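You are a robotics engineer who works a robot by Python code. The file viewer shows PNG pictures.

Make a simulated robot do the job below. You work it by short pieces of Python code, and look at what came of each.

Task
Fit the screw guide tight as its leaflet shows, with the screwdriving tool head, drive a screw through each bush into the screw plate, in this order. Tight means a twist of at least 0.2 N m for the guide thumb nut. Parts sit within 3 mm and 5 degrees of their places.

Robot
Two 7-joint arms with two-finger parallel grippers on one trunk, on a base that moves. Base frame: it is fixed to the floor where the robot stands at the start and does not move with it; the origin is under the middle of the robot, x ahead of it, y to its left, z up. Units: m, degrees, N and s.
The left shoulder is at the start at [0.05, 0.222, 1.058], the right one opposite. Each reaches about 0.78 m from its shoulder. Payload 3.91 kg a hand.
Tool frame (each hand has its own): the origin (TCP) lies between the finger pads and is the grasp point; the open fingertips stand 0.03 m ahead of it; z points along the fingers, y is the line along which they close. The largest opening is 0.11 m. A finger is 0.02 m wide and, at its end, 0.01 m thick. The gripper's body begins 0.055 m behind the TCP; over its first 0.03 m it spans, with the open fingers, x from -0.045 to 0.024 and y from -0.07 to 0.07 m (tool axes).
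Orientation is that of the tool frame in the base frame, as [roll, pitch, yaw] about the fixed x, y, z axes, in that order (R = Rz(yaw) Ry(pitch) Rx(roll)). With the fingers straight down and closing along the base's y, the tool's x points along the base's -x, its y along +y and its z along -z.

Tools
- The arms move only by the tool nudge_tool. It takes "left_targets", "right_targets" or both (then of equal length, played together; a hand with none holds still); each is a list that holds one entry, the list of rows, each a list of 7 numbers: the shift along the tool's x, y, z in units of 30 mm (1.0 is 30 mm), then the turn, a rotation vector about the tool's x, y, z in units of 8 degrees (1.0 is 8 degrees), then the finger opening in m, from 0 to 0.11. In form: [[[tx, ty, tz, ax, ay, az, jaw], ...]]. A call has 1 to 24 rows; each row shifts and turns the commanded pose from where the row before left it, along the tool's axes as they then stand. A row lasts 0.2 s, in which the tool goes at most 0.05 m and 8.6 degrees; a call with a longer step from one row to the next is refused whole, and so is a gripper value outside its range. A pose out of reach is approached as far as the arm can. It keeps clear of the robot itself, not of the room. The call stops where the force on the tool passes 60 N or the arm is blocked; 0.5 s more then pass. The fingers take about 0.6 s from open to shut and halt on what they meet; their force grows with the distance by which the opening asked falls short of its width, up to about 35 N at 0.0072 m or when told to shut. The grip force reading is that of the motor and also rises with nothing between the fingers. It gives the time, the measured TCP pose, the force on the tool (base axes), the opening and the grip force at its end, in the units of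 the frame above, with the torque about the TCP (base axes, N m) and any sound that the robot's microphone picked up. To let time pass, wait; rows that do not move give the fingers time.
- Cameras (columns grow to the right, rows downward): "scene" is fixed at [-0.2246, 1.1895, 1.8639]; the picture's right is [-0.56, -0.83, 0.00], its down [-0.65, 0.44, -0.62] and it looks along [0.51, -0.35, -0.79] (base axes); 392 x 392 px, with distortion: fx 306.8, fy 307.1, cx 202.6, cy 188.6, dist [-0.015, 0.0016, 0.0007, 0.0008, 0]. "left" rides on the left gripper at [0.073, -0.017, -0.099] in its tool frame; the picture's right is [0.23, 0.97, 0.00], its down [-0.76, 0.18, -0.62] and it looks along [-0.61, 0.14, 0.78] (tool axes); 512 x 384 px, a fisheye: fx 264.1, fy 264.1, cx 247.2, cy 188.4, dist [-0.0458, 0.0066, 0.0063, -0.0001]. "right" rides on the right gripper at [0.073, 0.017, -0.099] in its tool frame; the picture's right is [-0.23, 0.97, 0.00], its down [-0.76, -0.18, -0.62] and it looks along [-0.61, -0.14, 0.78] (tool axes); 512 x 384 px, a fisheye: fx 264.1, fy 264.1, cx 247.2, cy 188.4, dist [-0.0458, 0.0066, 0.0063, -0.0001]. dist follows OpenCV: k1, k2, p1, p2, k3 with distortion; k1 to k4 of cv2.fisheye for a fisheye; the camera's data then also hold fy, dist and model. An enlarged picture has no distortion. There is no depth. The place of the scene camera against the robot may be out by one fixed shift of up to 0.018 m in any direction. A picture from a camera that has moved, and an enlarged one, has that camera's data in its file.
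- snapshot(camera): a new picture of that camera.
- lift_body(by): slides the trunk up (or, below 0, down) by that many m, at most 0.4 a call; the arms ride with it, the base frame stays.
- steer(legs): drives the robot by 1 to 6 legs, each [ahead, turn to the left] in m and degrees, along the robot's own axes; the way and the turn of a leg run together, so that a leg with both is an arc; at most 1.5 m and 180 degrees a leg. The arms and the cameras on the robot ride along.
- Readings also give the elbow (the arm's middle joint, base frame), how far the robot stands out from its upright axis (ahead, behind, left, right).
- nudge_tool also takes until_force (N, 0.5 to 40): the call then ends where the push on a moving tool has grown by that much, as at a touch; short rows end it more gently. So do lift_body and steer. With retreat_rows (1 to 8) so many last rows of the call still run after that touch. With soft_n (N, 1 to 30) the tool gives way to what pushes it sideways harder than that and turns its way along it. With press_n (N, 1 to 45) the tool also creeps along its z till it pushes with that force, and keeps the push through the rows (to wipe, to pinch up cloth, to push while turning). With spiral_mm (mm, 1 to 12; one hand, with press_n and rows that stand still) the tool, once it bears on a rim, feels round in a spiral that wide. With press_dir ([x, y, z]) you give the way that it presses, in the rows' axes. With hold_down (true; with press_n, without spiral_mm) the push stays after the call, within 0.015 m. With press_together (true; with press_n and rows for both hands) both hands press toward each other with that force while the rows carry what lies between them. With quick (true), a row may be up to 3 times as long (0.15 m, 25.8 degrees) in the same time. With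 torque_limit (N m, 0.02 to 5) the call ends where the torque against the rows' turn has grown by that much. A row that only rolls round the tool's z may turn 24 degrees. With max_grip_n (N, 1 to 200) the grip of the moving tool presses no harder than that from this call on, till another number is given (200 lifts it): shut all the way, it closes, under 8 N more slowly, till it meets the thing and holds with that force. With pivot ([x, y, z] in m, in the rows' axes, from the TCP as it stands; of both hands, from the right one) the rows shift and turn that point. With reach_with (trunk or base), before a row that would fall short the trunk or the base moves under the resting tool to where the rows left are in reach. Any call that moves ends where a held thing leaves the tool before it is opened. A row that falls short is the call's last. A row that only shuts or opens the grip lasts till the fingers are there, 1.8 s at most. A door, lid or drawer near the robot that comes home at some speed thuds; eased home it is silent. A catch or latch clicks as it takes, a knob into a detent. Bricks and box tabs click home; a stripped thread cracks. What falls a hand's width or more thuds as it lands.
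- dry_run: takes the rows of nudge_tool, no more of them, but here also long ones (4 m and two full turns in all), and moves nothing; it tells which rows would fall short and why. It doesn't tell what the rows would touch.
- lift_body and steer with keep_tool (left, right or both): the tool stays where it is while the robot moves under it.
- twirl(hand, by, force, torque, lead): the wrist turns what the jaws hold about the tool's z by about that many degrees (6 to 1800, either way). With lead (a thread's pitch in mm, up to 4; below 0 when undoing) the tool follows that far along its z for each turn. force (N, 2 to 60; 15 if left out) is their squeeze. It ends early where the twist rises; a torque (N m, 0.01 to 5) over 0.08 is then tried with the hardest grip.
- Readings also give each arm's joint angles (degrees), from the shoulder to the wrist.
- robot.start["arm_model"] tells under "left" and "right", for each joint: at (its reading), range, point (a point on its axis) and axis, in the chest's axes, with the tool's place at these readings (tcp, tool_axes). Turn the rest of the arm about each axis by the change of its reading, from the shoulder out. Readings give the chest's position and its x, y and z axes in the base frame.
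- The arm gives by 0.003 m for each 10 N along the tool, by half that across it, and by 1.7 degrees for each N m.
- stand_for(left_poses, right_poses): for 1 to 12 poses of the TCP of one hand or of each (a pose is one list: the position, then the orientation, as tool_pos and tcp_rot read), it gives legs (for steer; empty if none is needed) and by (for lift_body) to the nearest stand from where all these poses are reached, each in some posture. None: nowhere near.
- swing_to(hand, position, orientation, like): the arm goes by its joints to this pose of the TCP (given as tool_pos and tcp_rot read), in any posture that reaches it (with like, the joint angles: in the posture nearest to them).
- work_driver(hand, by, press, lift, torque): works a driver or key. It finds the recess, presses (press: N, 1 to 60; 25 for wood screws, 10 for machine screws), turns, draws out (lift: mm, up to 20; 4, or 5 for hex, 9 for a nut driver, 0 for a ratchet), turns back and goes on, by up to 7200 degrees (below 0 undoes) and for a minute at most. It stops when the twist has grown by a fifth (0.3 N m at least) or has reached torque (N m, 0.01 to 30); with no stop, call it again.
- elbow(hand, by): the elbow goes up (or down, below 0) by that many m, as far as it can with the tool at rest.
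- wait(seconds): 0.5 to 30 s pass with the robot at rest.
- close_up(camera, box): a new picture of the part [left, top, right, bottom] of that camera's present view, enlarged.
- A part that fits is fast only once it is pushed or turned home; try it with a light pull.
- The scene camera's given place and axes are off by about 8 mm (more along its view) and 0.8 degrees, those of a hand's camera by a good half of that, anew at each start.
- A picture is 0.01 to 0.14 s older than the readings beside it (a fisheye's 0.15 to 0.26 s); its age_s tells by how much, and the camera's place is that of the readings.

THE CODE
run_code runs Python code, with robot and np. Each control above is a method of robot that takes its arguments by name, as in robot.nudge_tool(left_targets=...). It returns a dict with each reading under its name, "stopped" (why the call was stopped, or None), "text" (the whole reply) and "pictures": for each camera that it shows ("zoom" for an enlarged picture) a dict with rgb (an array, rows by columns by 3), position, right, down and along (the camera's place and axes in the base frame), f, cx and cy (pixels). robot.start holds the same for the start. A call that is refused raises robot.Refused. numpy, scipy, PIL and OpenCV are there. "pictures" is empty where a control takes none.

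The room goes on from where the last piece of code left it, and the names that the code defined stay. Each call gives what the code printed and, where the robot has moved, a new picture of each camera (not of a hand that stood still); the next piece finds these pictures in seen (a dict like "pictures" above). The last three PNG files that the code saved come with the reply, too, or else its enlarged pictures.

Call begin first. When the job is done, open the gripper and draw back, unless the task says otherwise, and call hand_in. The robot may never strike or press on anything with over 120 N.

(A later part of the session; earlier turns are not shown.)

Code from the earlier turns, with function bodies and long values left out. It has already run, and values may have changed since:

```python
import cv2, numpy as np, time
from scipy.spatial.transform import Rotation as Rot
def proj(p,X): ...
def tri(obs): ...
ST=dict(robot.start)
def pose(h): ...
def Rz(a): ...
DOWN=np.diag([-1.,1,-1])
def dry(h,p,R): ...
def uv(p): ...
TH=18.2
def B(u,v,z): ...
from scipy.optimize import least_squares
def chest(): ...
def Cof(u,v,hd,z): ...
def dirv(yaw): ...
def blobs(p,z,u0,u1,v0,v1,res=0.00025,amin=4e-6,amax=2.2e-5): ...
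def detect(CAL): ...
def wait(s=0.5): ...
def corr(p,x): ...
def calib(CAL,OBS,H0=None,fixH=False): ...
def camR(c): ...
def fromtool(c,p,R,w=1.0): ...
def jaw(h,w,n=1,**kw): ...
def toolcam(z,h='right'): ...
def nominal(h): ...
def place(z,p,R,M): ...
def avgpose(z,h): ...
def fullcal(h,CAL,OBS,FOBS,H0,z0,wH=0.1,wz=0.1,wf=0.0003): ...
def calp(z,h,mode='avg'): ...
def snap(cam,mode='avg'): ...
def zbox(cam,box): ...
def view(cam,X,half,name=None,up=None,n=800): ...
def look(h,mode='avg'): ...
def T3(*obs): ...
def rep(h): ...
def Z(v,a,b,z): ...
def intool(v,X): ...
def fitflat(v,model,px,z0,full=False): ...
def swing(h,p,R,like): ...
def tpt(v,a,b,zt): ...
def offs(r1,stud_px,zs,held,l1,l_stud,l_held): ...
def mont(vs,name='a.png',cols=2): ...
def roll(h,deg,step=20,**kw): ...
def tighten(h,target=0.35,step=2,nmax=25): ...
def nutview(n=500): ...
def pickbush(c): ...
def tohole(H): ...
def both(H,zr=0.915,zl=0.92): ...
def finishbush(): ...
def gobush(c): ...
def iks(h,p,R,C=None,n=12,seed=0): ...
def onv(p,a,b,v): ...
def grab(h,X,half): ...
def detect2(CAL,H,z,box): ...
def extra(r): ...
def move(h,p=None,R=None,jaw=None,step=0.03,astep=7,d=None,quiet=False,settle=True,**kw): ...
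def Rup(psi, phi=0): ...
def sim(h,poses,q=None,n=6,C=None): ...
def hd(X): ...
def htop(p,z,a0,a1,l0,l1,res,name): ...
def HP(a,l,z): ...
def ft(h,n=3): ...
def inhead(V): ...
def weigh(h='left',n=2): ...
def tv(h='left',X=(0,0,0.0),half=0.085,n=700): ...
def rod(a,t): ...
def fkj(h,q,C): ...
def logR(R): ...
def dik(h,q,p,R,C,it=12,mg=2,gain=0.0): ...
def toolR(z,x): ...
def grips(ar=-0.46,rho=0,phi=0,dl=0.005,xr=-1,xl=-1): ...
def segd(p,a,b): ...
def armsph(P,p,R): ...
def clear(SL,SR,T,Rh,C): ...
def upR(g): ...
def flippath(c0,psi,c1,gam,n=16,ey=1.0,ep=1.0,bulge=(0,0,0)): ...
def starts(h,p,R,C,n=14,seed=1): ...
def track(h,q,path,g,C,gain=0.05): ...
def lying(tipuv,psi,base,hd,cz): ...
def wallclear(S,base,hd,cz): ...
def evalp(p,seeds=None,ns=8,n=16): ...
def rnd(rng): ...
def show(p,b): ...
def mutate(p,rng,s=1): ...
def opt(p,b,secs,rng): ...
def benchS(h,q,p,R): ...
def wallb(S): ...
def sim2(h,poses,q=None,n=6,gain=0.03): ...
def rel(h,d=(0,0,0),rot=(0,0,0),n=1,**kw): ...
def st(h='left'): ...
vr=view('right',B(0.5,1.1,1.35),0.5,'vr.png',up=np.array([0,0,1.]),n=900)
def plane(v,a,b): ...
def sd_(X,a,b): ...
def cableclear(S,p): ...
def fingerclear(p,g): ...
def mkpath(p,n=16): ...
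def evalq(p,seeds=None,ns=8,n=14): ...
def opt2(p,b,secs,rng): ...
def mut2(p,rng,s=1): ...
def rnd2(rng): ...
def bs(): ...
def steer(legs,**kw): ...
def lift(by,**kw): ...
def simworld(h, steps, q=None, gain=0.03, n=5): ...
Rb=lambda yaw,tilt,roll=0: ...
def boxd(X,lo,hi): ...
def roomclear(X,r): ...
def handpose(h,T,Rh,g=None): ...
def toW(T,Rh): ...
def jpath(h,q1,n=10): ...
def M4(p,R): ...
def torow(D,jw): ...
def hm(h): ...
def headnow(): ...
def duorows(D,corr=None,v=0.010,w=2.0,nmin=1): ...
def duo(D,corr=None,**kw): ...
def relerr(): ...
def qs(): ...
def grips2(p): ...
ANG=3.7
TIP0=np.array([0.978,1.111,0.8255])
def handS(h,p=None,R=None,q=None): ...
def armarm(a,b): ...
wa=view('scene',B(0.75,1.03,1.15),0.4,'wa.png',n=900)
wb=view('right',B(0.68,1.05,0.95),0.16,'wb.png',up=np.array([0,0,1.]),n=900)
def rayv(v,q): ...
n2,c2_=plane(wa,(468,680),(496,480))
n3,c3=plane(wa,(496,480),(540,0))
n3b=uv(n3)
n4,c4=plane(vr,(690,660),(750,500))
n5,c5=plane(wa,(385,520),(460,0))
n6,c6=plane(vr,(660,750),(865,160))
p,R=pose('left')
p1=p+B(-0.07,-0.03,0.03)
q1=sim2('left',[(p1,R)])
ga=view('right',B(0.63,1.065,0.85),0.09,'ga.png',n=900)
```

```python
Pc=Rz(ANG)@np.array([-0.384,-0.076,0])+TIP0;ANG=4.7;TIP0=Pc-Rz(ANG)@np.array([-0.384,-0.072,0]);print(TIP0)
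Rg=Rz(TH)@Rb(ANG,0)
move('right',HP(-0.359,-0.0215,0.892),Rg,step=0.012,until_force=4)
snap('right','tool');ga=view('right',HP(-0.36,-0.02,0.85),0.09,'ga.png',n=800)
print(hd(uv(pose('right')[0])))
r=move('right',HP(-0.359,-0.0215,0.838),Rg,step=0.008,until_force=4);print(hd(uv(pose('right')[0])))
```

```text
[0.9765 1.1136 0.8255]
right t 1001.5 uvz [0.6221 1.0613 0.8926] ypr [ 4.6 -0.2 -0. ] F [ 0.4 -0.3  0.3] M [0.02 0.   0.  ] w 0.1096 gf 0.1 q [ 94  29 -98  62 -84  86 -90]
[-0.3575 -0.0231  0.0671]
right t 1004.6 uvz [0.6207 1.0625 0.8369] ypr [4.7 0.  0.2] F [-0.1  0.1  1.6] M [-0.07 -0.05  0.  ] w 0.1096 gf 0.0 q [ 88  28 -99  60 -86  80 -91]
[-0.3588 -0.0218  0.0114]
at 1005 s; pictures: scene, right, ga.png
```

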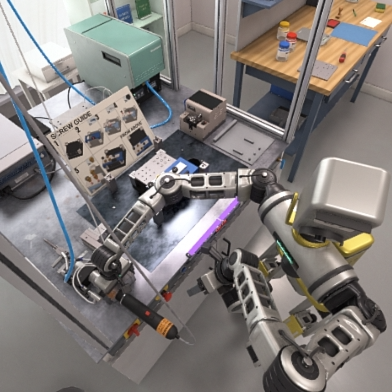

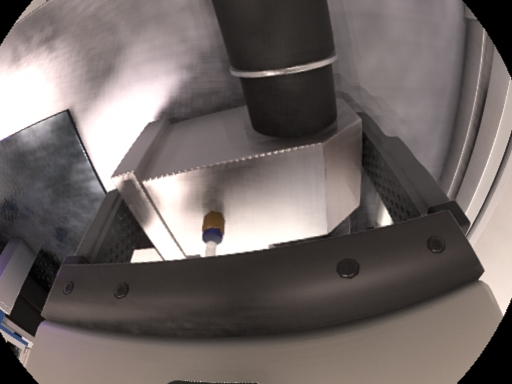

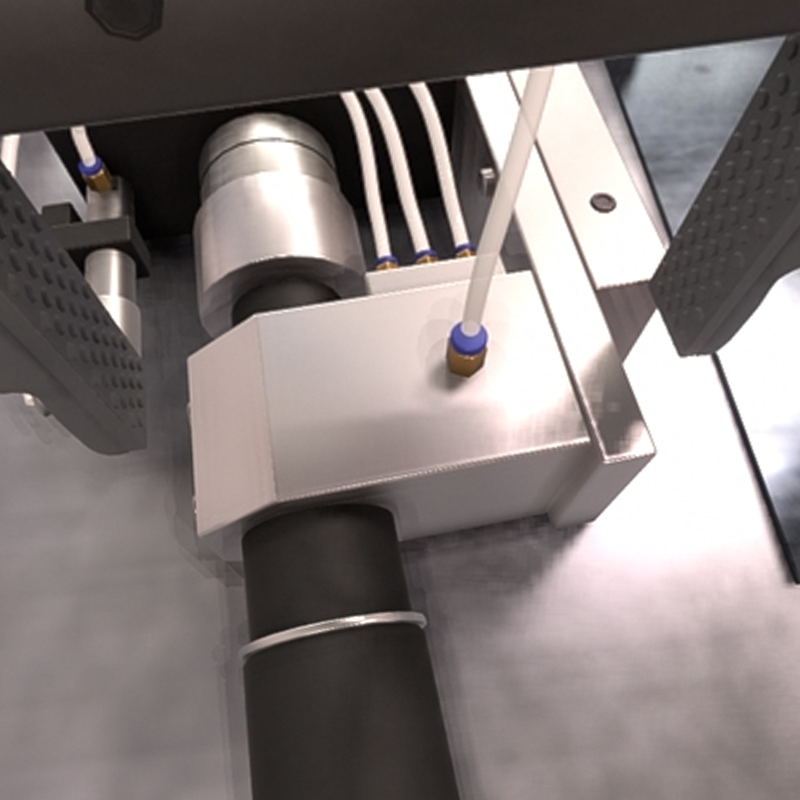

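```python
jaw('right',0.08,2,max_grip_n=200);wait(0.5);st('right')
for i in range(6):
    rel('right',(0,0,0.002));F,M=ft('right',1);print(uv(pose('right')[0]),uv(F).round(1),uv(M).round(2))
    if F[2]<-20: break
```

```text
[0.6207 1.0626 0.8369] [4.7 0.  0.3] F [0.6 0.1 2. ] M [ 0.   -0.03  0.03] w 0.102 el [0.619 0.777 1.075] [ 88  28 -99  60 -87  80 -91]
[0.6207 1.0626 0.8369] [ 1.  -2.  -1.3] [ 0.03 -0.02  0.03]
[0.6207 1.0626 0.8369] [ 2.9  0.2 -8. ] [ 0.09 -0.02  0.02]
[0.6207 1.0626 0.8369] [  1.1  -2.3 -10.5] [ 0.1  -0.06 -0.01]
[0.6208 1.0627 0.837 ] [  0.7  -2.1 -15.4] [ 0.07 -0.07  0.06]
[0.6211 1.0627 0.8382] [  0.1  -1.6 -21. ] [ 0.03 -0.08 -0.03]
at 1011 s; pictures: scene, right
```

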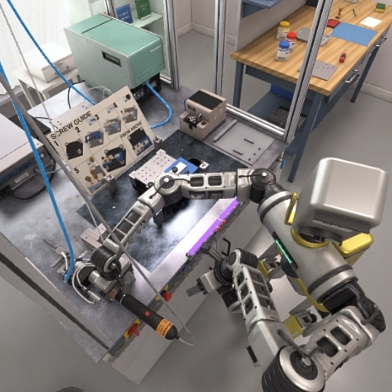

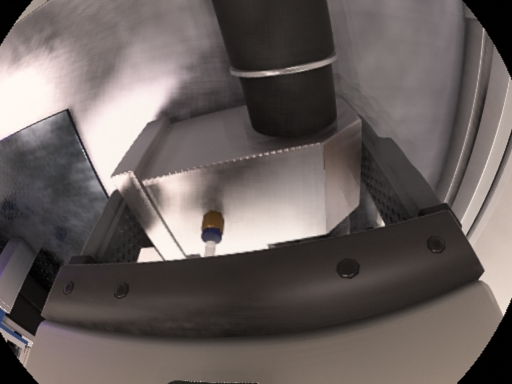

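```python
rel('right',(0,0,0.001))
p0=uv(pose('right')[0]);tg=np.array([0.5532,1.0971])
for i in range(6):
    p,R=pose('right');yaw=Rot.from_matrix(Rz(-TH)@R@DOWN.T).as_euler('ZYX',degrees=True)[0];k=1/(6-i)
    d=(tg-uv(p)[:2])*k
    r=rel('right',(d[0],d[1],0),(0,0,(-7-yaw)*k),n=4);wait(0.5);st('right')
    if r['stopped'] or extra(r) or np.linalg.norm(ST['right_force'][:2])>16: break
snap('scene');view('scene',B(0.6,1.08,0.85),0.4,'v1.png',n=900);
```

```text
[0.6112 1.067  0.8379] [ 3.2 -0.1 -0. ] F [  3.9   0.6 -20.7] M [-0.15 -0.28  0.22] w 0.1019 el [0.617 0.78  1.076] [ 88  27 -99  61 -87  81 -88]
[0.5998 1.076  0.8397] [ 1.  -0.3 -0.2] F [  5.5  -0.8 -19.7] M [-0.17 -0.24  0.05] w 0.1019 el [0.608 0.786 1.076] [ 88  25 -99  60 -87  81 -85]
[0.5895 1.0786 0.8394] [-0.9 -0.5 -0.3] F [  5.6  -0.4 -16.9] M [-0.16 -0.2   0.14] w 0.1019 el [0.604 0.796 1.077] [ 88  24 -99  59 -87  81 -82]
[0.5766 1.0861 0.8427] [-2.9 -0.5 -0.2] F [  5.4   0.  -15.9] M [-0.35 -0.27  0.25] w 0.1019 el [0.597 0.801 1.075] [ 88  22 -99  59 -87  82 -78]
[0.5669 1.0915 0.843 ] [-4.5 -0.7 -0.7] F [  8.5  -1.1 -14.4] M [-0.37 -0.41  0.43] w 0.1019 el [0.59  0.811 1.075] [ 88  20 -99  58 -87  82 -76]
[0.5528 1.0971 0.8447] [-7.2 -0.4 -0.7] F [  7.3  -1.6 -12.1] M [-0.42 -0.32  0.37] w 0.1019 el [0.586 0.815 1.074] [ 88  18 -99  57 -87  82 -72]
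at 1021 s; pictures: scene, right, v1.png
```

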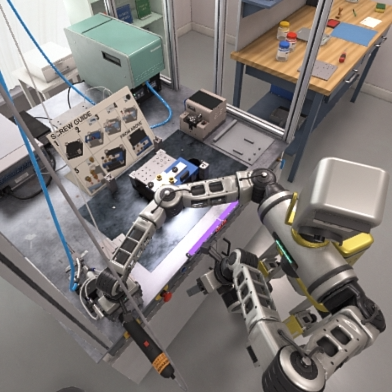

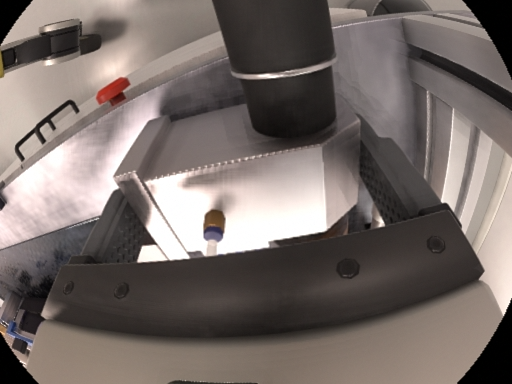

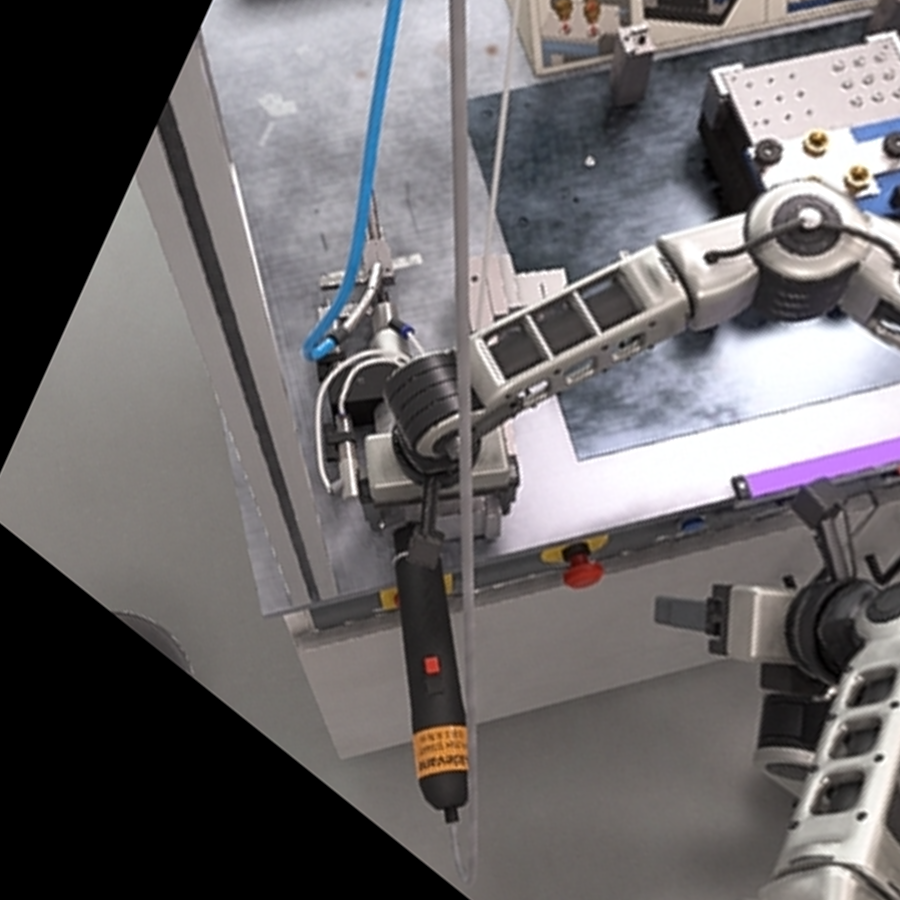

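```python
rel('right',(0.0015,0,0))
for i in range(10):
    rel('right',(0,0,-0.002));F,M=ft('right',1);print(uv(pose('right')[0]),uv(F).round(1),uv(M).round(2))
    if F[2]>3 and pose('right')[0][2]<0.8385: break
st('right')
```

```text
[0.5532 1.0975 0.8444] [  5.2  -1.4 -10.2] [-0.46 -0.45  0.26]
[0.5543 1.098  0.8436] [ 5.8 -1.5 -8.7] [-0.59 -0.58  0.31]
[0.5541 1.0977 0.8433] [ 4.6 -1.2 -7.5] [-0.57 -0.61  0.34]
[0.5526 1.0974 0.8414] [ 4.6 -1.  -4. ] [-0.46 -0.65  0.2 ]
[0.5532 1.0975 0.8405] [ 4.3 -2.1 -2.8] [-0.44 -0.77  0.18]
[0.5535 1.0982 0.8407] [ 4.7 -3.   0.2] [-0.39 -0.82  0.16]
[0.5536 1.0986 0.8404] [ 4.3 -3.2  3. ] [-0.93 -0.52  0.19]
[0.5536 1.0986 0.8404] [ 3.5 -2.4  5.2] [ 0.14 -0.97  0.07]
[0.5538 1.0985 0.8406] [ 4.9 -5.2  8.7] [-0.43 -0.67  0.12]
[0.5538 1.0985 0.8406] [ 3.7 -3.6 10.1] [-0.48 -0.72  0.13]
[0.5538 1.0985 0.8406] [-7.7 -1.2 -0. ] F [ 2.9 -3.6 10.9] M [-0.48 -0.72  0.13] w 0.1019 el [0.581 0.821 1.075] [ 88  18 -99  56 -88  81 -72]
at 1032 s; pictures: scene, right
```

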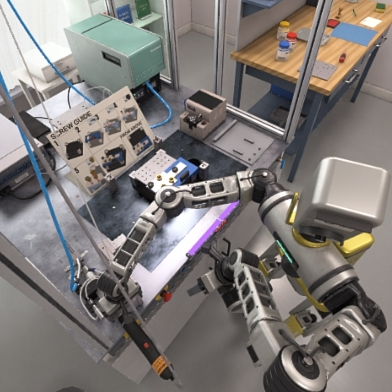

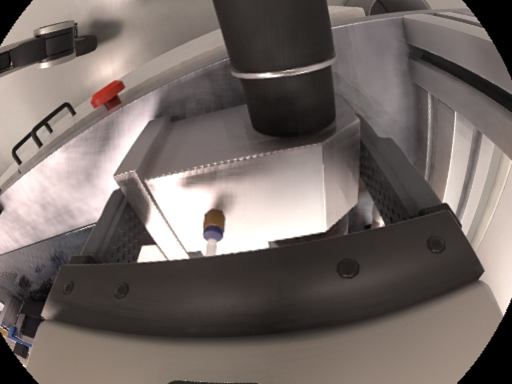

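```python
rel('right',(0,0,0.004));wait(0.5);st('right')
jaw('right',0.11,2);wait(0.5);st('right')
ANG=-7.5;TIP0=uv(pose('right')[0])-Rz(ANG)@np.array([-0.3588,-0.0218,0]);TIP0[2]=0.8255;print(TIP0)
Rg=Rz(TH)@Rb(ANG,0)
move('right',HP(-0.366,-0.0225,0.895),Rg,step=0.01,until_force=5)
```

```text
[0.5538 1.0985 0.8406] [-7.7 -1.2 -0. ] F [ 2.9 -2.4  5.6] M [-0.39 -0.71  0.11] w 0.1019 el [0.582 0.815 1.073] [ 88  18 -99  57 -88  81 -72]
[0.5504 1.1014 0.8448] [-7.6 -1.2  0.2] F [-2.   1.1  3.6] M [-0.08 -0.19 -0.06] w 0.11 el [0.58  0.816 1.074] [ 88  17 -99  56 -87  82 -71]
[0.909  1.0762 0.8255]
right t 1037.8 uvz [0.5456 1.0959 0.8828] ypr [-7.5  1.6 -0.1] F [-0.3  0.3  0.2] M [ 0.   -0.02  0.02] w 0.11 gf 0.0 q [ 92  19 -96  59 -84  86 -71]
  miss 0.0137
at 1038 s; pictures: scene, right
```

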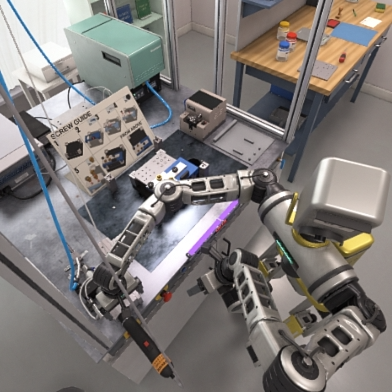

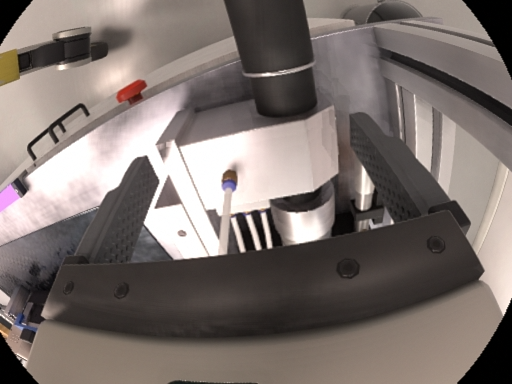

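```python
def chk(h,X,R):
    o='left' if h=='right' else 'right'
    q2,e,P=dik(h,np.array(ST[h+'_joint angles'],float),X,R,chest(),it=40)
    S=handS(h,X,R,q2);return armarm(handS(o),S)[0],round(wallb((S[0]@Rz(TH),S[1])),3),round(e,4),q2.round(0)
W_=[((0.53,1.09,0.915),0),((0.54,1.0,0.92),0),((0.57,0.96,0.93),0),((0.66,0.90,0.95),5),((0.77,0.93,0.95),10)]
for X,t in W_: print(chk('right',B(*X),Rz(TH)@Rb(-7.5,t)))
for X,t in W_:
    r=move('right',B(*X),Rz(TH)@Rb(-7.5,t),step=0.02,until_force=4)
    if r['stopped']: break
```

```text
(np.float64(0.09), np.float64(0.025), np.float64(0.0), array([ 95.,  20., -96.,  65., -84.,  88., -67.]))
(np.float64(0.034), np.float64(0.115), np.float64(0.0001), array([ 98.,  38., -96.,  92., -84.,  88., -57.]))
(np.float64(0.055), np.float64(0.155), np.float64(0.0), array([ 99.,  47., -96.,  99., -84.,  90., -60.]))
(np.float64(0.114), np.float64(0.215), np.float64(0.0001), array([104.,  61., -98., 100., -88.,  95., -72.]))
(np.float64(0.173), np.float64(0.184), np.float64(0.0), array([ 103.,   54., -100.,   73.,  -93.,   92.,  -92.]))
right t 1040.3 uvz [0.5293 1.0927 0.9164] ypr [-7.5  0.1  0.1] F [-0.1 -0.2 -0. ] M [-0.    0.02 -0.05] w 0.11 gf 0.2 q [ 95  19 -96  63 -84  89 -67]
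right t 1044.9 uvz [0.5404 0.9981 0.9188] ypr [-7.4  0.2  0. ] F [ 0.2 -0.  -0. ] M [ 0.02 -0.02  0.02] w 0.11 gf 0.2 q [ 97  38 -95  92 -85  89 -57]
right t 1047.8 uvz [0.5668 0.962  0.9295] ypr [-7.9 -0.4 -0.3] F [-0.  -0.2 -0.2] M [0.01 0.03 0.  ] w 0.11 gf 0.0 q [ 98  46 -95  98 -84  91 -59]
right t 1053.3 uvz [0.6624 0.8992 0.9515] ypr [-7.6 -4.7  0.3] F [-0.1 -0.3  0.8] M [-0.01  0.    0.01] w 0.11 gf 0.0 q [103  61 -96 100 -88  95 -72]
right t 1058.8 uvz [0.7698 0.932  0.9509] ypr [ -7.1 -10.   -0.2] F [-0.1 -0.2 -0. ] M [-0.03 -0.01 -0.01] w 0.11 gf 0.0 q [102  53 -99  73 -94  92 -92]
at 1059 s; pictures: scene, right
```

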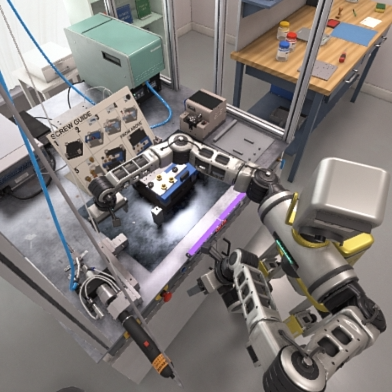

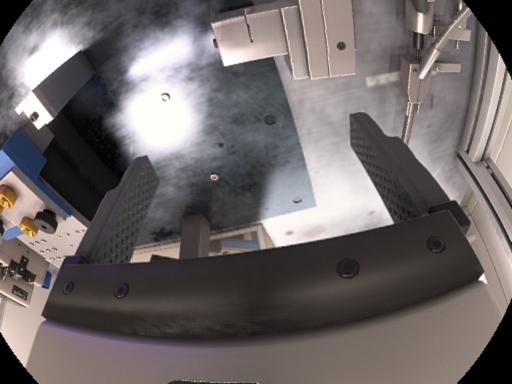

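```python
jaw('right',0.068,1);wait(1.0);snap('right','tool')
Xc=HP(-0.085,-0.06,0.835)
fa=view('right',Xc,0.12,'fa.png',n=1100)
move('right',B(0.87,0.97,0.92),Rz(TH)@Rb(5,22),until_force=4);wait(0.5);snap('right','tool')
fb=view('right',Xc,0.12,'fb.png',n=1100)
move('right',B(0.80,1.02,0.93),Rz(TH)@Rb(-7.5,20),until_force=4);wait(0.5);snap('right','tool')
fc=view('right',Xc,0.12,'fc.png',n=1100)
```

```text
right t 1066.1 uvz [0.8714 0.9718 0.9195] ypr [  4.9 -22.1  -0.2] F [-0.1  0.5 -0.5] M [-0.02 -0.02  0.  ] w 0.0681 gf 0.0 q [  95   41 -101   44 -102   77 -118]
right t 1071.1 uvz [0.7985 1.0192 0.9307] ypr [ -7.1 -20.2  -0. ] F [-0.2 -0.3  0.1] M [-0.01  0.   -0.02] w 0.0681 gf 0.2 q [  96   33 -100   45 -101   86  -99]
at 1072 s; pictures: scene, right, fa.png, fb.png, fc.png
```

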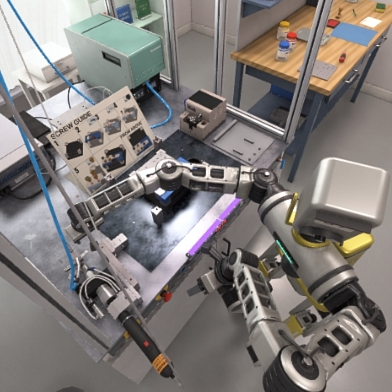

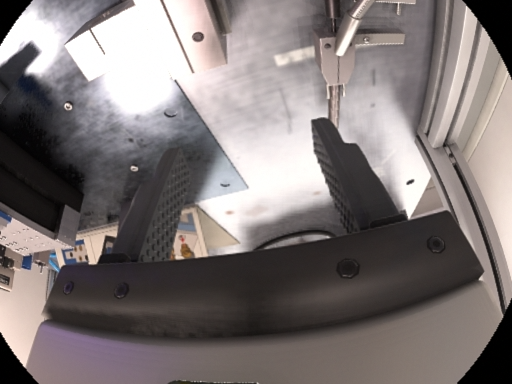

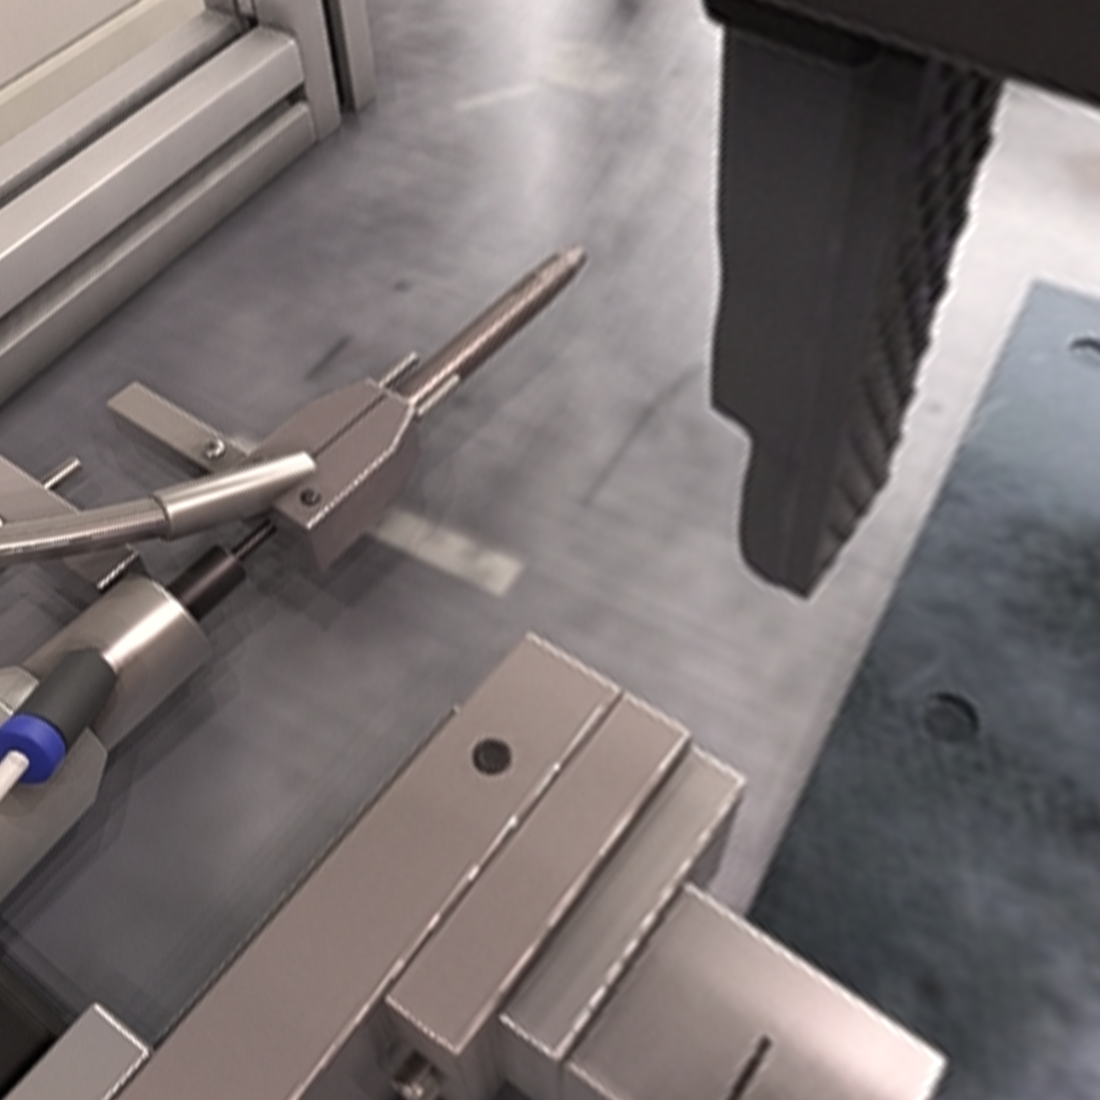

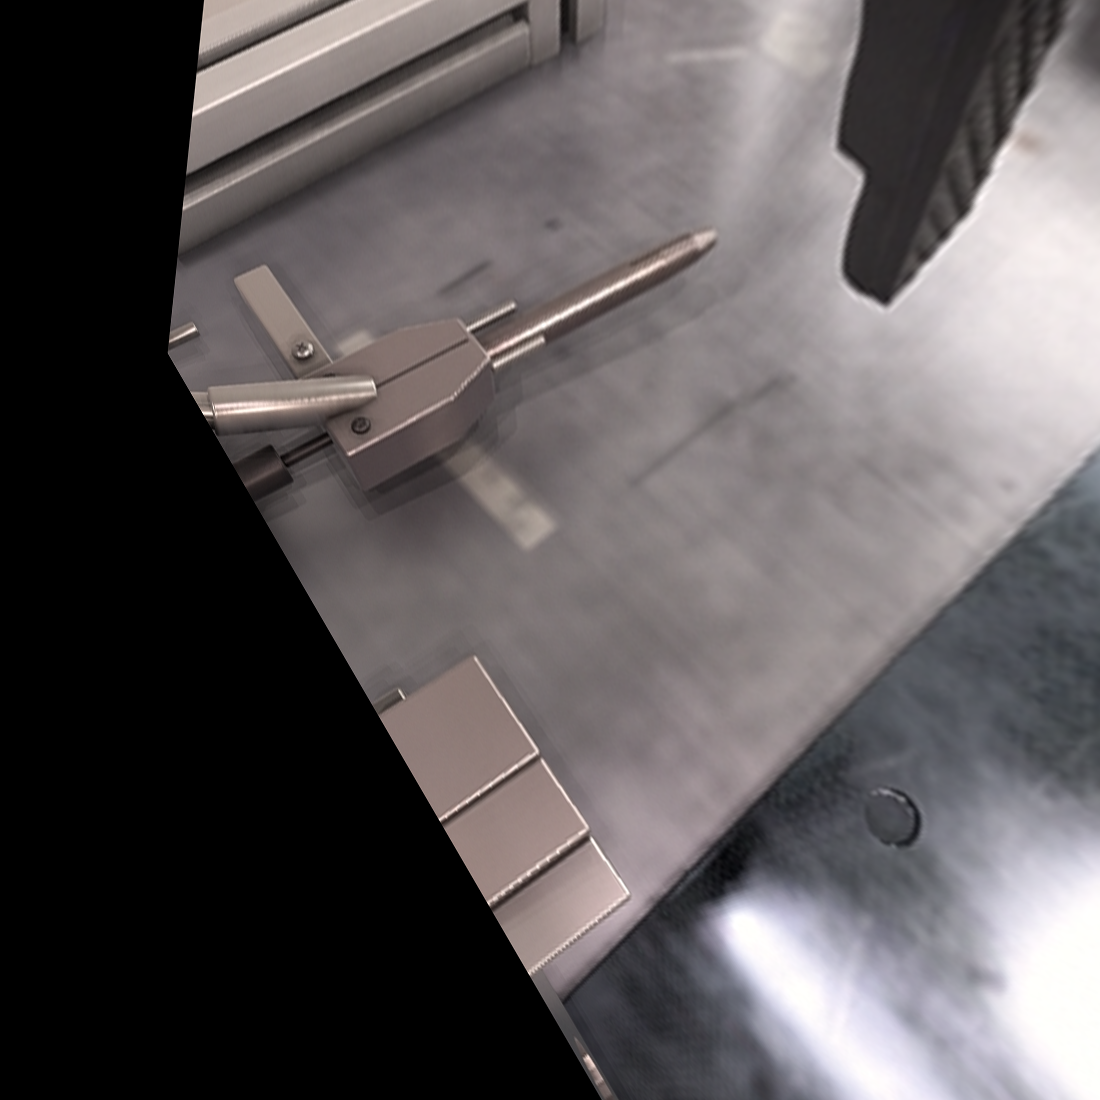

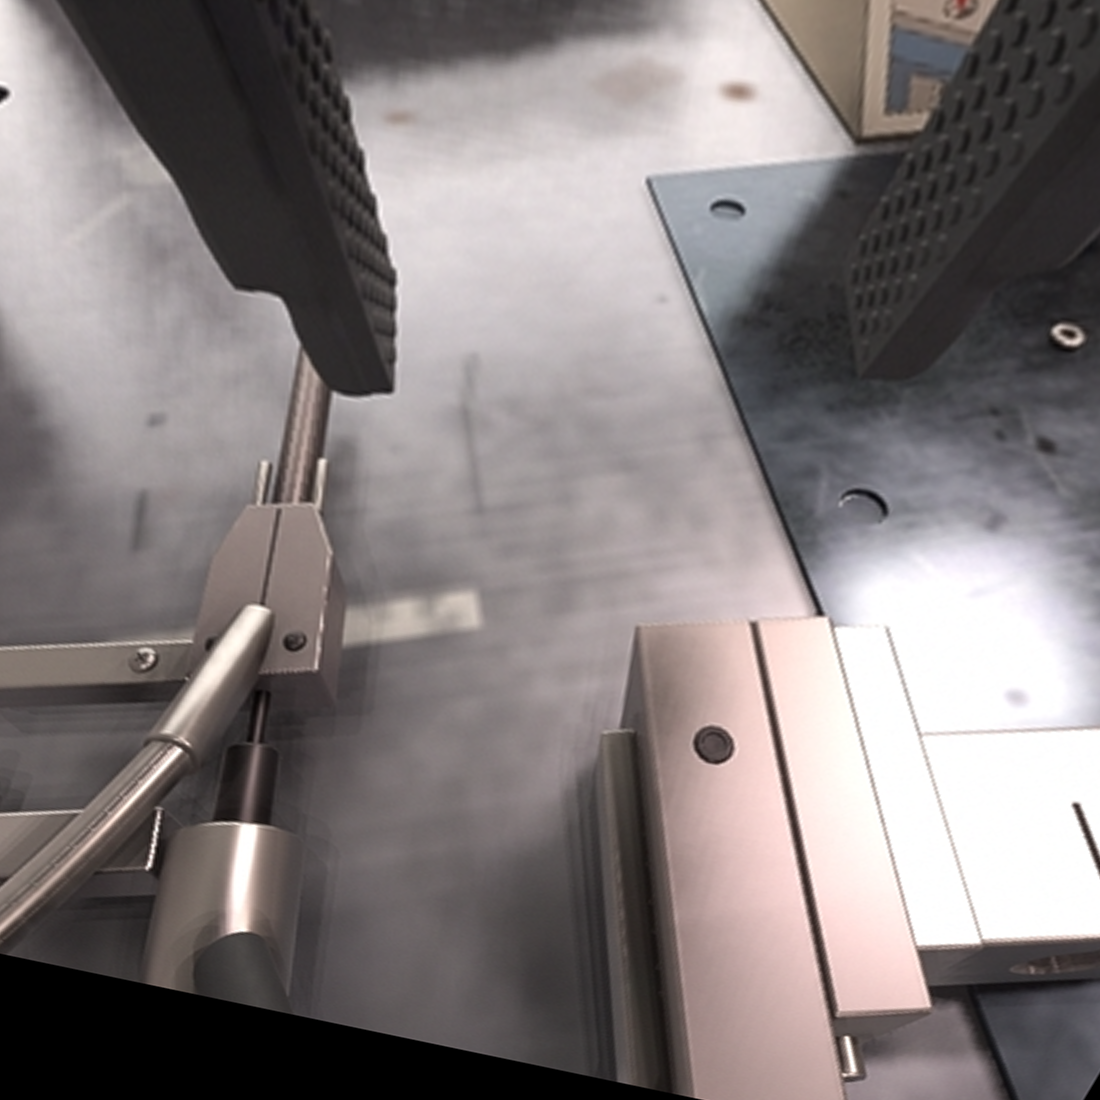

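```python
FE={'bar_in':((531,632),(476,655),(637,626)),'l1_out':((690,733),(589,830),(829,617)),'l2_out':((747,779),(630,895),(888,626)),'mnt_in':((688,885),None,(922,734)),'rail':((455,709),(400,688),(601,733)),'screw':((491,757),None,(714,744)),'nscrew':((311,497),(362,425),(295,641)),'nfr':((413,403),(490,355),(316,504)),'nfl':((372,378),(460,318),(249,505)),'nrr':((308,527),(349,456),(318,671)),'tip':((583,253),(717,236),None),'pinR':((458,378),(545,340),(324,459)),'pinL':((417,355),(515,305),(265,461)),'armscrew':((213,448),(304,350),(144,658)),'l1_rear':((458,1052),None,(930,1008)),'l2_rear':((558,1059),None,(982,943)),'tape':((526,568),(560,524),(478,590))}
def bundle(views,FE,sp=0.001,sa=0.3,spx=1.5):
    ks=list(FE);X0=np.array([tri([(w,*x) for w,x in zip(views,FE[k]) if x])[0] for k in ks]);nv=len(views)
    def res(x):
        out=[];X=x[6*nv:].reshape(-1,3)
        for i,w in enumerate(views):
            Rr=Rot.from_rotvec(x[6*i+3:6*i+6]).as_matrix();o=np.array(w['position'])+x[6*i:6*i+3];A=np.array([w['right'],w['down'],w['along']])@Rr.T
            for j,k in enumerate(ks):
                if FE[k][i]:
                    c=A@(X[j]-o);out+=[(w['f']*c[0]/c[2]+w['cx']-FE[k][i][0])/spx,(w['f']*c[1]/c[2]+w['cy']-FE[k][i][1])/spx]
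            out+=list(x[6*i:6*i+3]/sp)+list(np.degrees(x[6*i+3:6*i+6])/sa)
        return np.array(out)
    s=least_squares(res,np.concatenate([np.zeros(6*nv),X0.ravel()]),loss='soft_l1',x_scale=0.001);print('rms',np.sqrt(np.mean(s.fun**2)).round(2),(s.x[:6*nv].reshape(-1,6)*[1e3,1e3,1e3,57,57,57]).round(1))
    return {k:uv(x) for k,x in zip(ks,s.x[6*nv:].reshape(-1,3))}
FX=bundle((fa,fb,fc),FE)
for k,v in FX.items(): print(k,v,hd(v))
```

```text
rms 0.5 [[-0.2 -0.1 -0.5 -0.1 -0.1 -0. ]
 [ 0.  -0.2  0.1 -0.   0.  -0. ]
 [ 0.2  0.3  0.4  0.   0.1  0.1]]
bar_in [0.7886 1.0161 0.8477] [-0.1116 -0.0753  0.0222]
l1_out [0.7837 0.98   0.8487] [-0.1117 -0.1117  0.0232]
l2_out [0.7822 0.9679 0.845 ] [-0.1116 -0.1239  0.0195]
mnt_in [0.7606 0.9691 0.8425] [-0.1332 -0.1255  0.017 ]
rail [0.7742 1.0252 0.8329] [-0.127  -0.0682  0.0074]
screw [0.7621 1.0086 0.8495] [-0.1369 -0.0861  0.024 ]
nscrew [0.8057 1.0841 0.8308] [-0.1034 -0.0056  0.0053]
nfr [0.8421 1.0796 0.8311] [-0.0668 -0.0053  0.0056]
nfl [0.8449 1.095  0.83  ] [-0.066   0.0103  0.0045]
nrr [0.7984 1.0796 0.83  ] [-0.1101 -0.011   0.0045]
tip [0.932  1.0799 0.8152] [ 0.0223  0.0067 -0.0103]
pinR [0.8598 1.0782 0.8256] [-0.0491 -0.0044  0.0001]
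pinL [0.8618 1.0926 0.8254] [-0.049   0.0102 -0.0001]
armscrew [0.8088 1.1164 0.8272] [-0.1046  0.0268  0.0017]
l1_rear [0.718  0.9882 0.8486] [-0.1779 -0.1122  0.0231]
l2_rear [0.7254 0.9749 0.8446] [-0.1688 -0.1243  0.0191]
tape [0.8359 1.0448 0.794 ] [-0.0684 -0.0407 -0.0315]
at 1072 s; pictures: none, as the robot has not moved
```

```python
def bundle(views,FE,ZP={},sp=0.001,sa=0.3,spx=1.5):
    ks=list(FE);X0=np.array([tri([(w,*x) for w,x in zip(views,FE[k]) if x])[0] for k in ks]);nv=len(views)
    def res(x):
        out=[];X=x[6*nv:].reshape(-1,3)
        for i,w in enumerate(views):
            Rr=Rot.from_rotvec(x[6*i+3:6*i+6]).as_matrix();o=np.array(w['position'])+x[6*i:6*i+3];A=np.array([w['right'],w['down'],w['along']])@Rr.T
            for j,k in enumerate(ks):
                if FE[k][i]:
                    c=A@(X[j]-o);out+=[(w['f']*c[0]/c[2]+w['cx']-FE[k][i][0])/spx,(w['f']*c[1]/c[2]+w['cy']-FE[k][i][1])/spx]
            out+=list(x[6*i:6*i+3]/sp)+list(np.degrees(x[6*i+3:6*i+6])/sa)
        for k,z in ZP.items(): out.append((X[ks.index(k),2]-z)/0.0004)
        return np.array(out)
    s=least_squares(res,np.concatenate([np.zeros(6*nv),X0.ravel()]),x_scale=0.001);print('rms',np.sqrt(np.mean(s.fun**2)).round(2),(s.x[:6*nv].reshape(-1,6)*[1e3,1e3,1e3,57,57,57]).round(1))
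    return {k:uv(x) for k,x in zip(ks,s.x[6*nv:].reshape(-1,3))}
FX=bundle((fa,fb,fc),FE,{'tape':0.800,'tip':0.8265,'l1_out':0.853})
d=FX['l1_out']-FX['l1_rear'];d2=FX['l2_out']-FX['l2_rear'];d3=FX['bar_in']-FX['l2_out'];d4=FX['tip']-(FX['nfr']+FX['nfl'])/2
print([np.degrees(np.arctan2(x[1],x[0])).round(1) for x in(d,d2,d3,d4)])
for k,v in FX.items(): print(k,v,hd(v))
for w,q in((fa,(583,253)),(fb,(717,236))): print(Z(w,*q,0.8265))
```

```text
rms 0.54 [[ 0.   0.7 -0.8 -0.  -0.2  0. ]
 [-0.7 -0.4  0.9  0.1  0.2  0.1]
 [ 0.7 -0.3  0.9 -0.1 -0.1 -0. ]]
[np.float64(-7.1), np.float64(-7.1), np.float64(82.4), np.float64(-7.5)]
bar_in [0.7872 1.0156 0.8517] [-0.1129 -0.076   0.0262]
l1_out [0.7823 0.9803 0.8529] [-0.1131 -0.1116  0.0274]
l2_out [0.7809 0.9684 0.849 ] [-0.1129 -0.1235  0.0235]
mnt_in [0.7599 0.9696 0.8466] [-0.134  -0.1251  0.0211]
rail [0.7731 1.0244 0.8374] [-0.128  -0.0691  0.0119]
screw [0.7613 1.0083 0.8533] [-0.1376 -0.0866  0.0278]
nscrew [0.8037 1.0818 0.8357] [-0.1052 -0.0082  0.0102]
nfr [0.839  1.0773 0.8362] [-0.0696 -0.008   0.0107]
nfl [0.8418 1.0922 0.8351] [-0.0687  0.0071  0.0096]
nrr [0.7966 1.0774 0.835 ] [-0.1116 -0.0134  0.0095]
tip [0.9204 1.0742 0.8265] [ 0.0116 -0.0004  0.001 ]
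pinR [0.856  1.0758 0.831 ] [-0.0525 -0.0073  0.0055]
pinL [0.858  1.0899 0.8308] [-0.0524  0.0069  0.0053]
armscrew [0.8065 1.113  0.8324] [-0.1064  0.0231  0.0069]
l1_rear [0.7182 0.9883 0.8523] [-0.1777 -0.112   0.0268]
l2_rear [0.7255 0.9753 0.8484] [-0.1688 -0.1239  0.0229]
tape [0.833  1.0435 0.8   ] [-0.0711 -0.0423 -0.0255]
[0.9198 1.0741 0.8265]
[0.9211 1.0731 0.8265]
at 1072 s; pictures: none, as the robot has not moved
```

```python
ANG=-7.4;TIP0=np.array([0.9203,1.0739,0.8265])
HM={k:hd(v) for k,v in FX.items()};print({k:v.round(4).tolist() for k,v in HM.items()})
Rg=Rz(TH)@Rb(ANG,0)
move('right',HP(-0.133,-0.097,0.895),Rg,step=0.015,until_force=4);wait(0.5);print(hd(uv(pose('right')[0])))
snap('right','tool');ga=view('right',HP(-0.14,-0.097,0.85),0.06,'ga.png',n=900)
htop(ga['z'],0.853,-0.19,-0.10,-0.17,-0.04,0.00015,'gt.png')
```

```text
{'bar_in': [-0.1245, -0.075, 0.0252], 'l1_out': [-0.1248, -0.1106, 0.0264], 'l2_out': [-0.1246, -0.1225, 0.0225], 'mnt_in': [-0.1457, -0.1241, 0.0201], 'rail': [-0.1396, -0.0681, 0.0109], 'screw': [-0.1492, -0.0855, 0.0268], 'nscrew': [-0.1167, -0.0072, 0.0092], 'nfr': [-0.0811, -0.0071, 0.0097], 'nfl': [-0.0802, 0.008, 0.0086], 'nrr': [-0.1231, -0.0125, 0.0085], 'tip': [0.0001, 0.0004, -0.0], 'pinR': [-0.064, -0.0064, 0.0045], 'pinL': [-0.0638, 0.0078, 0.0043], 'armscrew': [-0.1179, 0.0241, 0.0059], 'l1_rear': [-0.1894, -0.1109, 0.0258], 'l2_rear': [-0.1805, -0.1228, 0.0219], 'tape': [-0.0826, -0.0414, -0.0265]}
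right t 1074.6 uvz [0.7757 0.993  0.8953] ypr [-7.4  0.1  0.3] F [-0.3  0.5 -0. ] M [ 0.01 -0.01 -0.01] w 0.0681 gf 0.1 q [  91   38  -93   44  -88   89 -105]
[-0.1331 -0.0987  0.0689]
at 1075 s; pictures: scene, right, ga.png, gt.png
```

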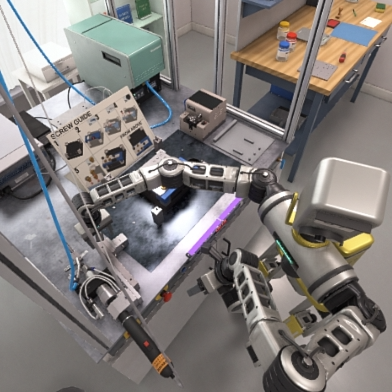

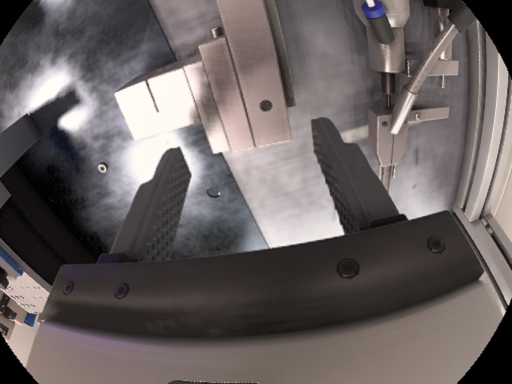

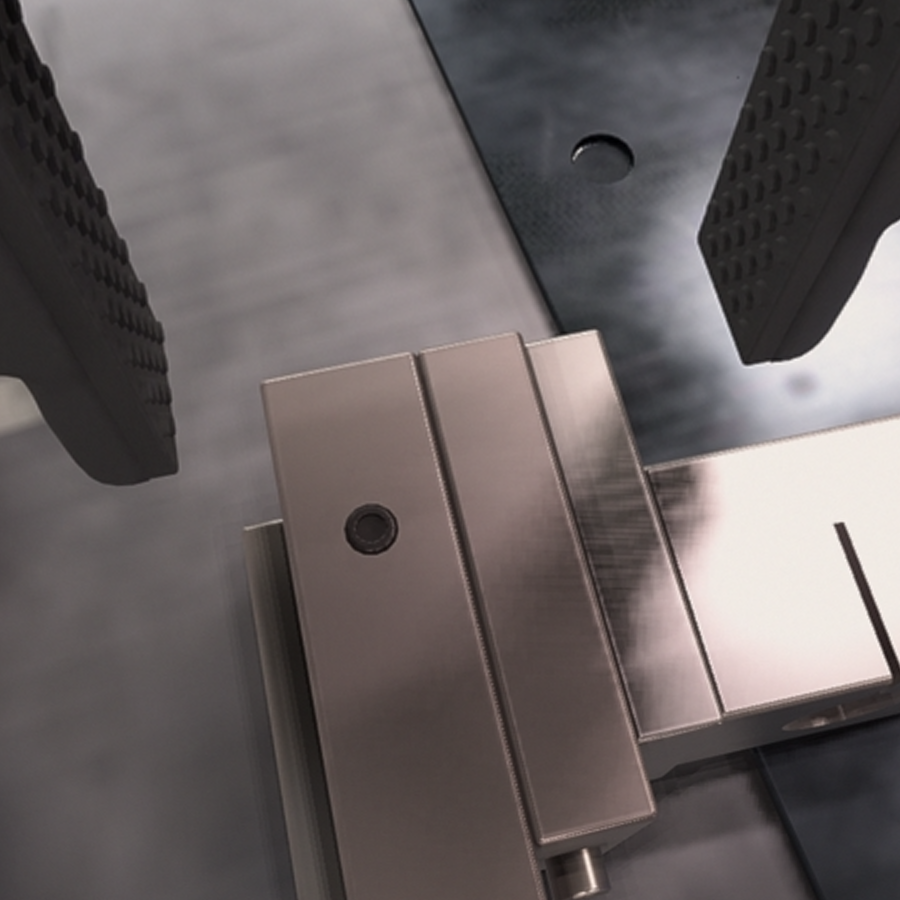

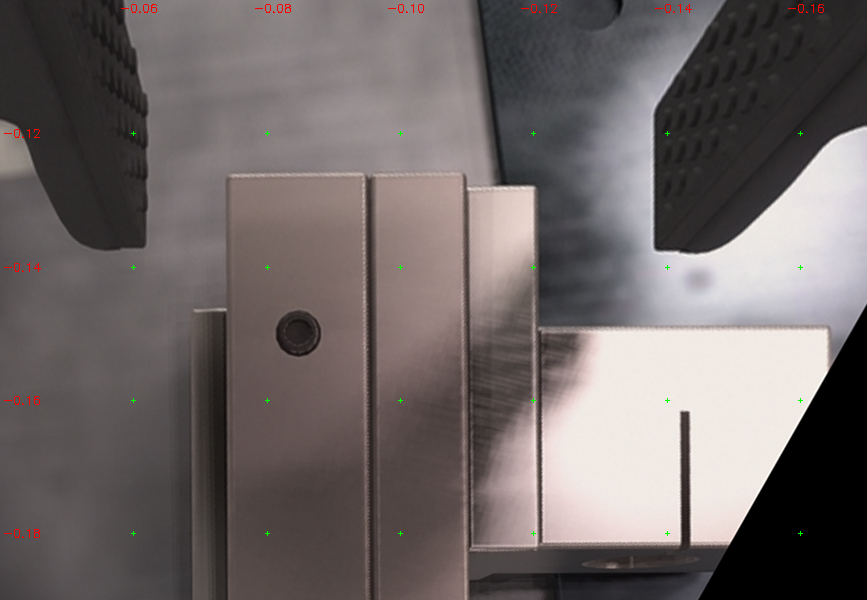

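```python
r=move('right',HP(-0.1345,-0.096,0.839),Rg,step=0.008,until_force=3);print(hd(uv(pose('right')[0])))
if not r['stopped']:
    jaw('right',0.03,3,max_grip_n=8);wait(0.5);st('right');print(hd(uv(pose('right')[0])))
snap('right','tool');ga=view('right',HP(-0.14,-0.097,0.84),0.06,'ga.png',n=900)
```

```text
NOTE ["stopped in row 8 (right hand): the force on the tool changed by as much as was asked; the commanded pose now lies on the row's line, as far along as the tool got"] F [ 0.9 -0.3  1. ] pos [0.7735 0.9941 0.8463]
right t 1078.4 uvz [0.7735 0.994  0.8463] ypr [-7.  -0.1 -0.2] F [-0.4 -0.2  1.1] M [-0.01  0.01  0.03] w 0.0681 gf 0.0 q [  86   37  -93   42  -88   84 -106]
[-0.1353 -0.0981  0.0198]
at 1078 s; pictures: scene, right, ga.png
```

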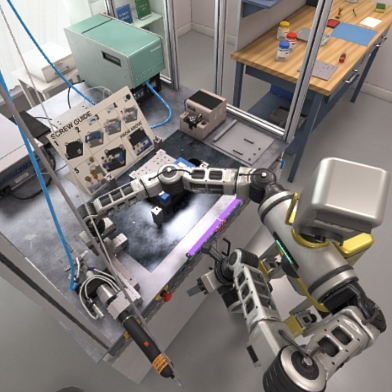

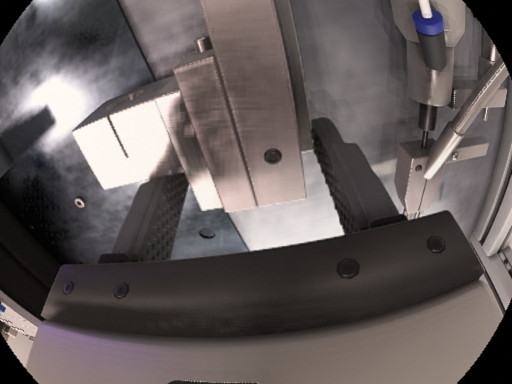

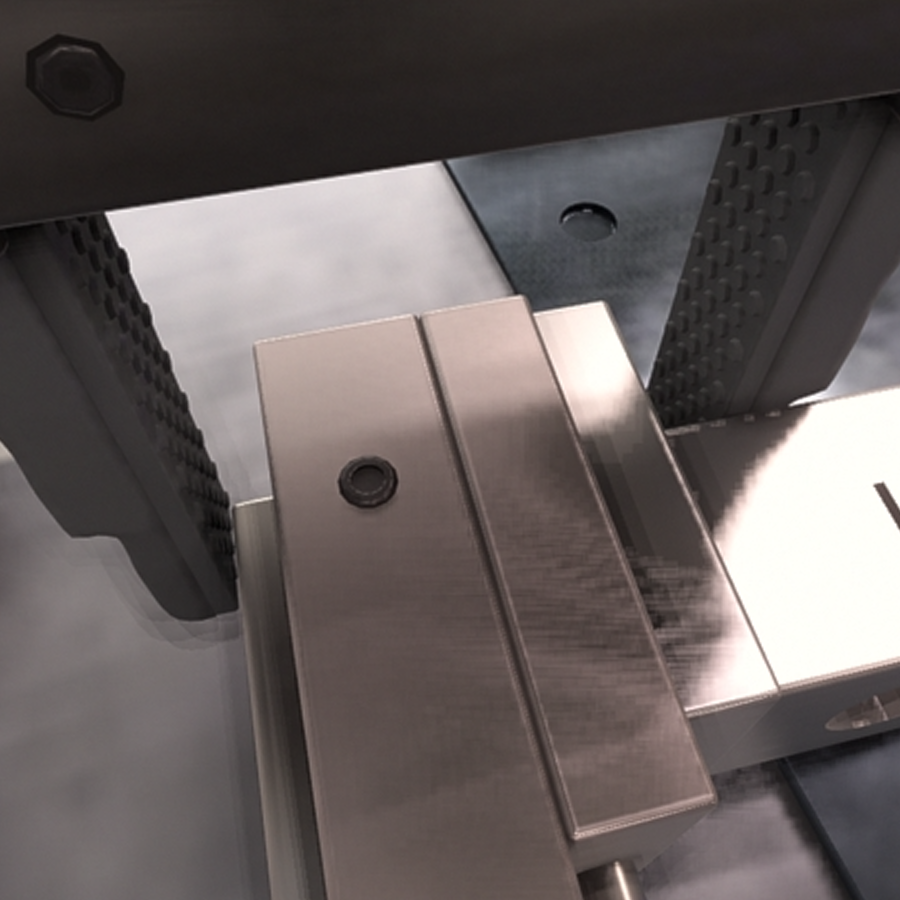

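```python
def relh(h,d,n=1,**kw):
    v=Rz(ANG)@np.array(d,float);return rel(h,tuple(v),n=n,**kw)
relh('right',(0.002,0.0015,0));r=relh('right',(0,0,-0.007),n=2,until_force=3);wait(0.5);st('right');print(hd(uv(pose('right')[0])))
if not r['stopped']:
    jaw('right',0.03,3,max_grip_n=8);wait(0.5);st('right');print(hd(uv(pose('right')[0])),ST['right_gripper_force'])
snap('right','tool');ga=view('right',HP(-0.14,-0.097,0.84),0.06,'ga.png',n=900)
```

```text
[0.7765 0.9961 0.8404] [-7.  -0.1 -0.1] F [-0.3  0.4 -0.6] M [-0.01 -0.01 -0.03] w 0.0681 el [0.637 0.744 1.065] [  85   36  -93   40  -88   83 -107]
[-0.1326 -0.0957  0.0139]
[0.7766 0.9966 0.8404] [-7.1 -0.2 -0.1] F [ 2.1  2.  -0.5] M [-0.02 -0.05 -0.03] w 0.0558 el [0.641 0.745 1.061] [  85   36  -93   40  -88   83 -107]
[-0.1325 -0.0952  0.0139] 9.4
at 1083 s; pictures: scene, right, ga.png
```

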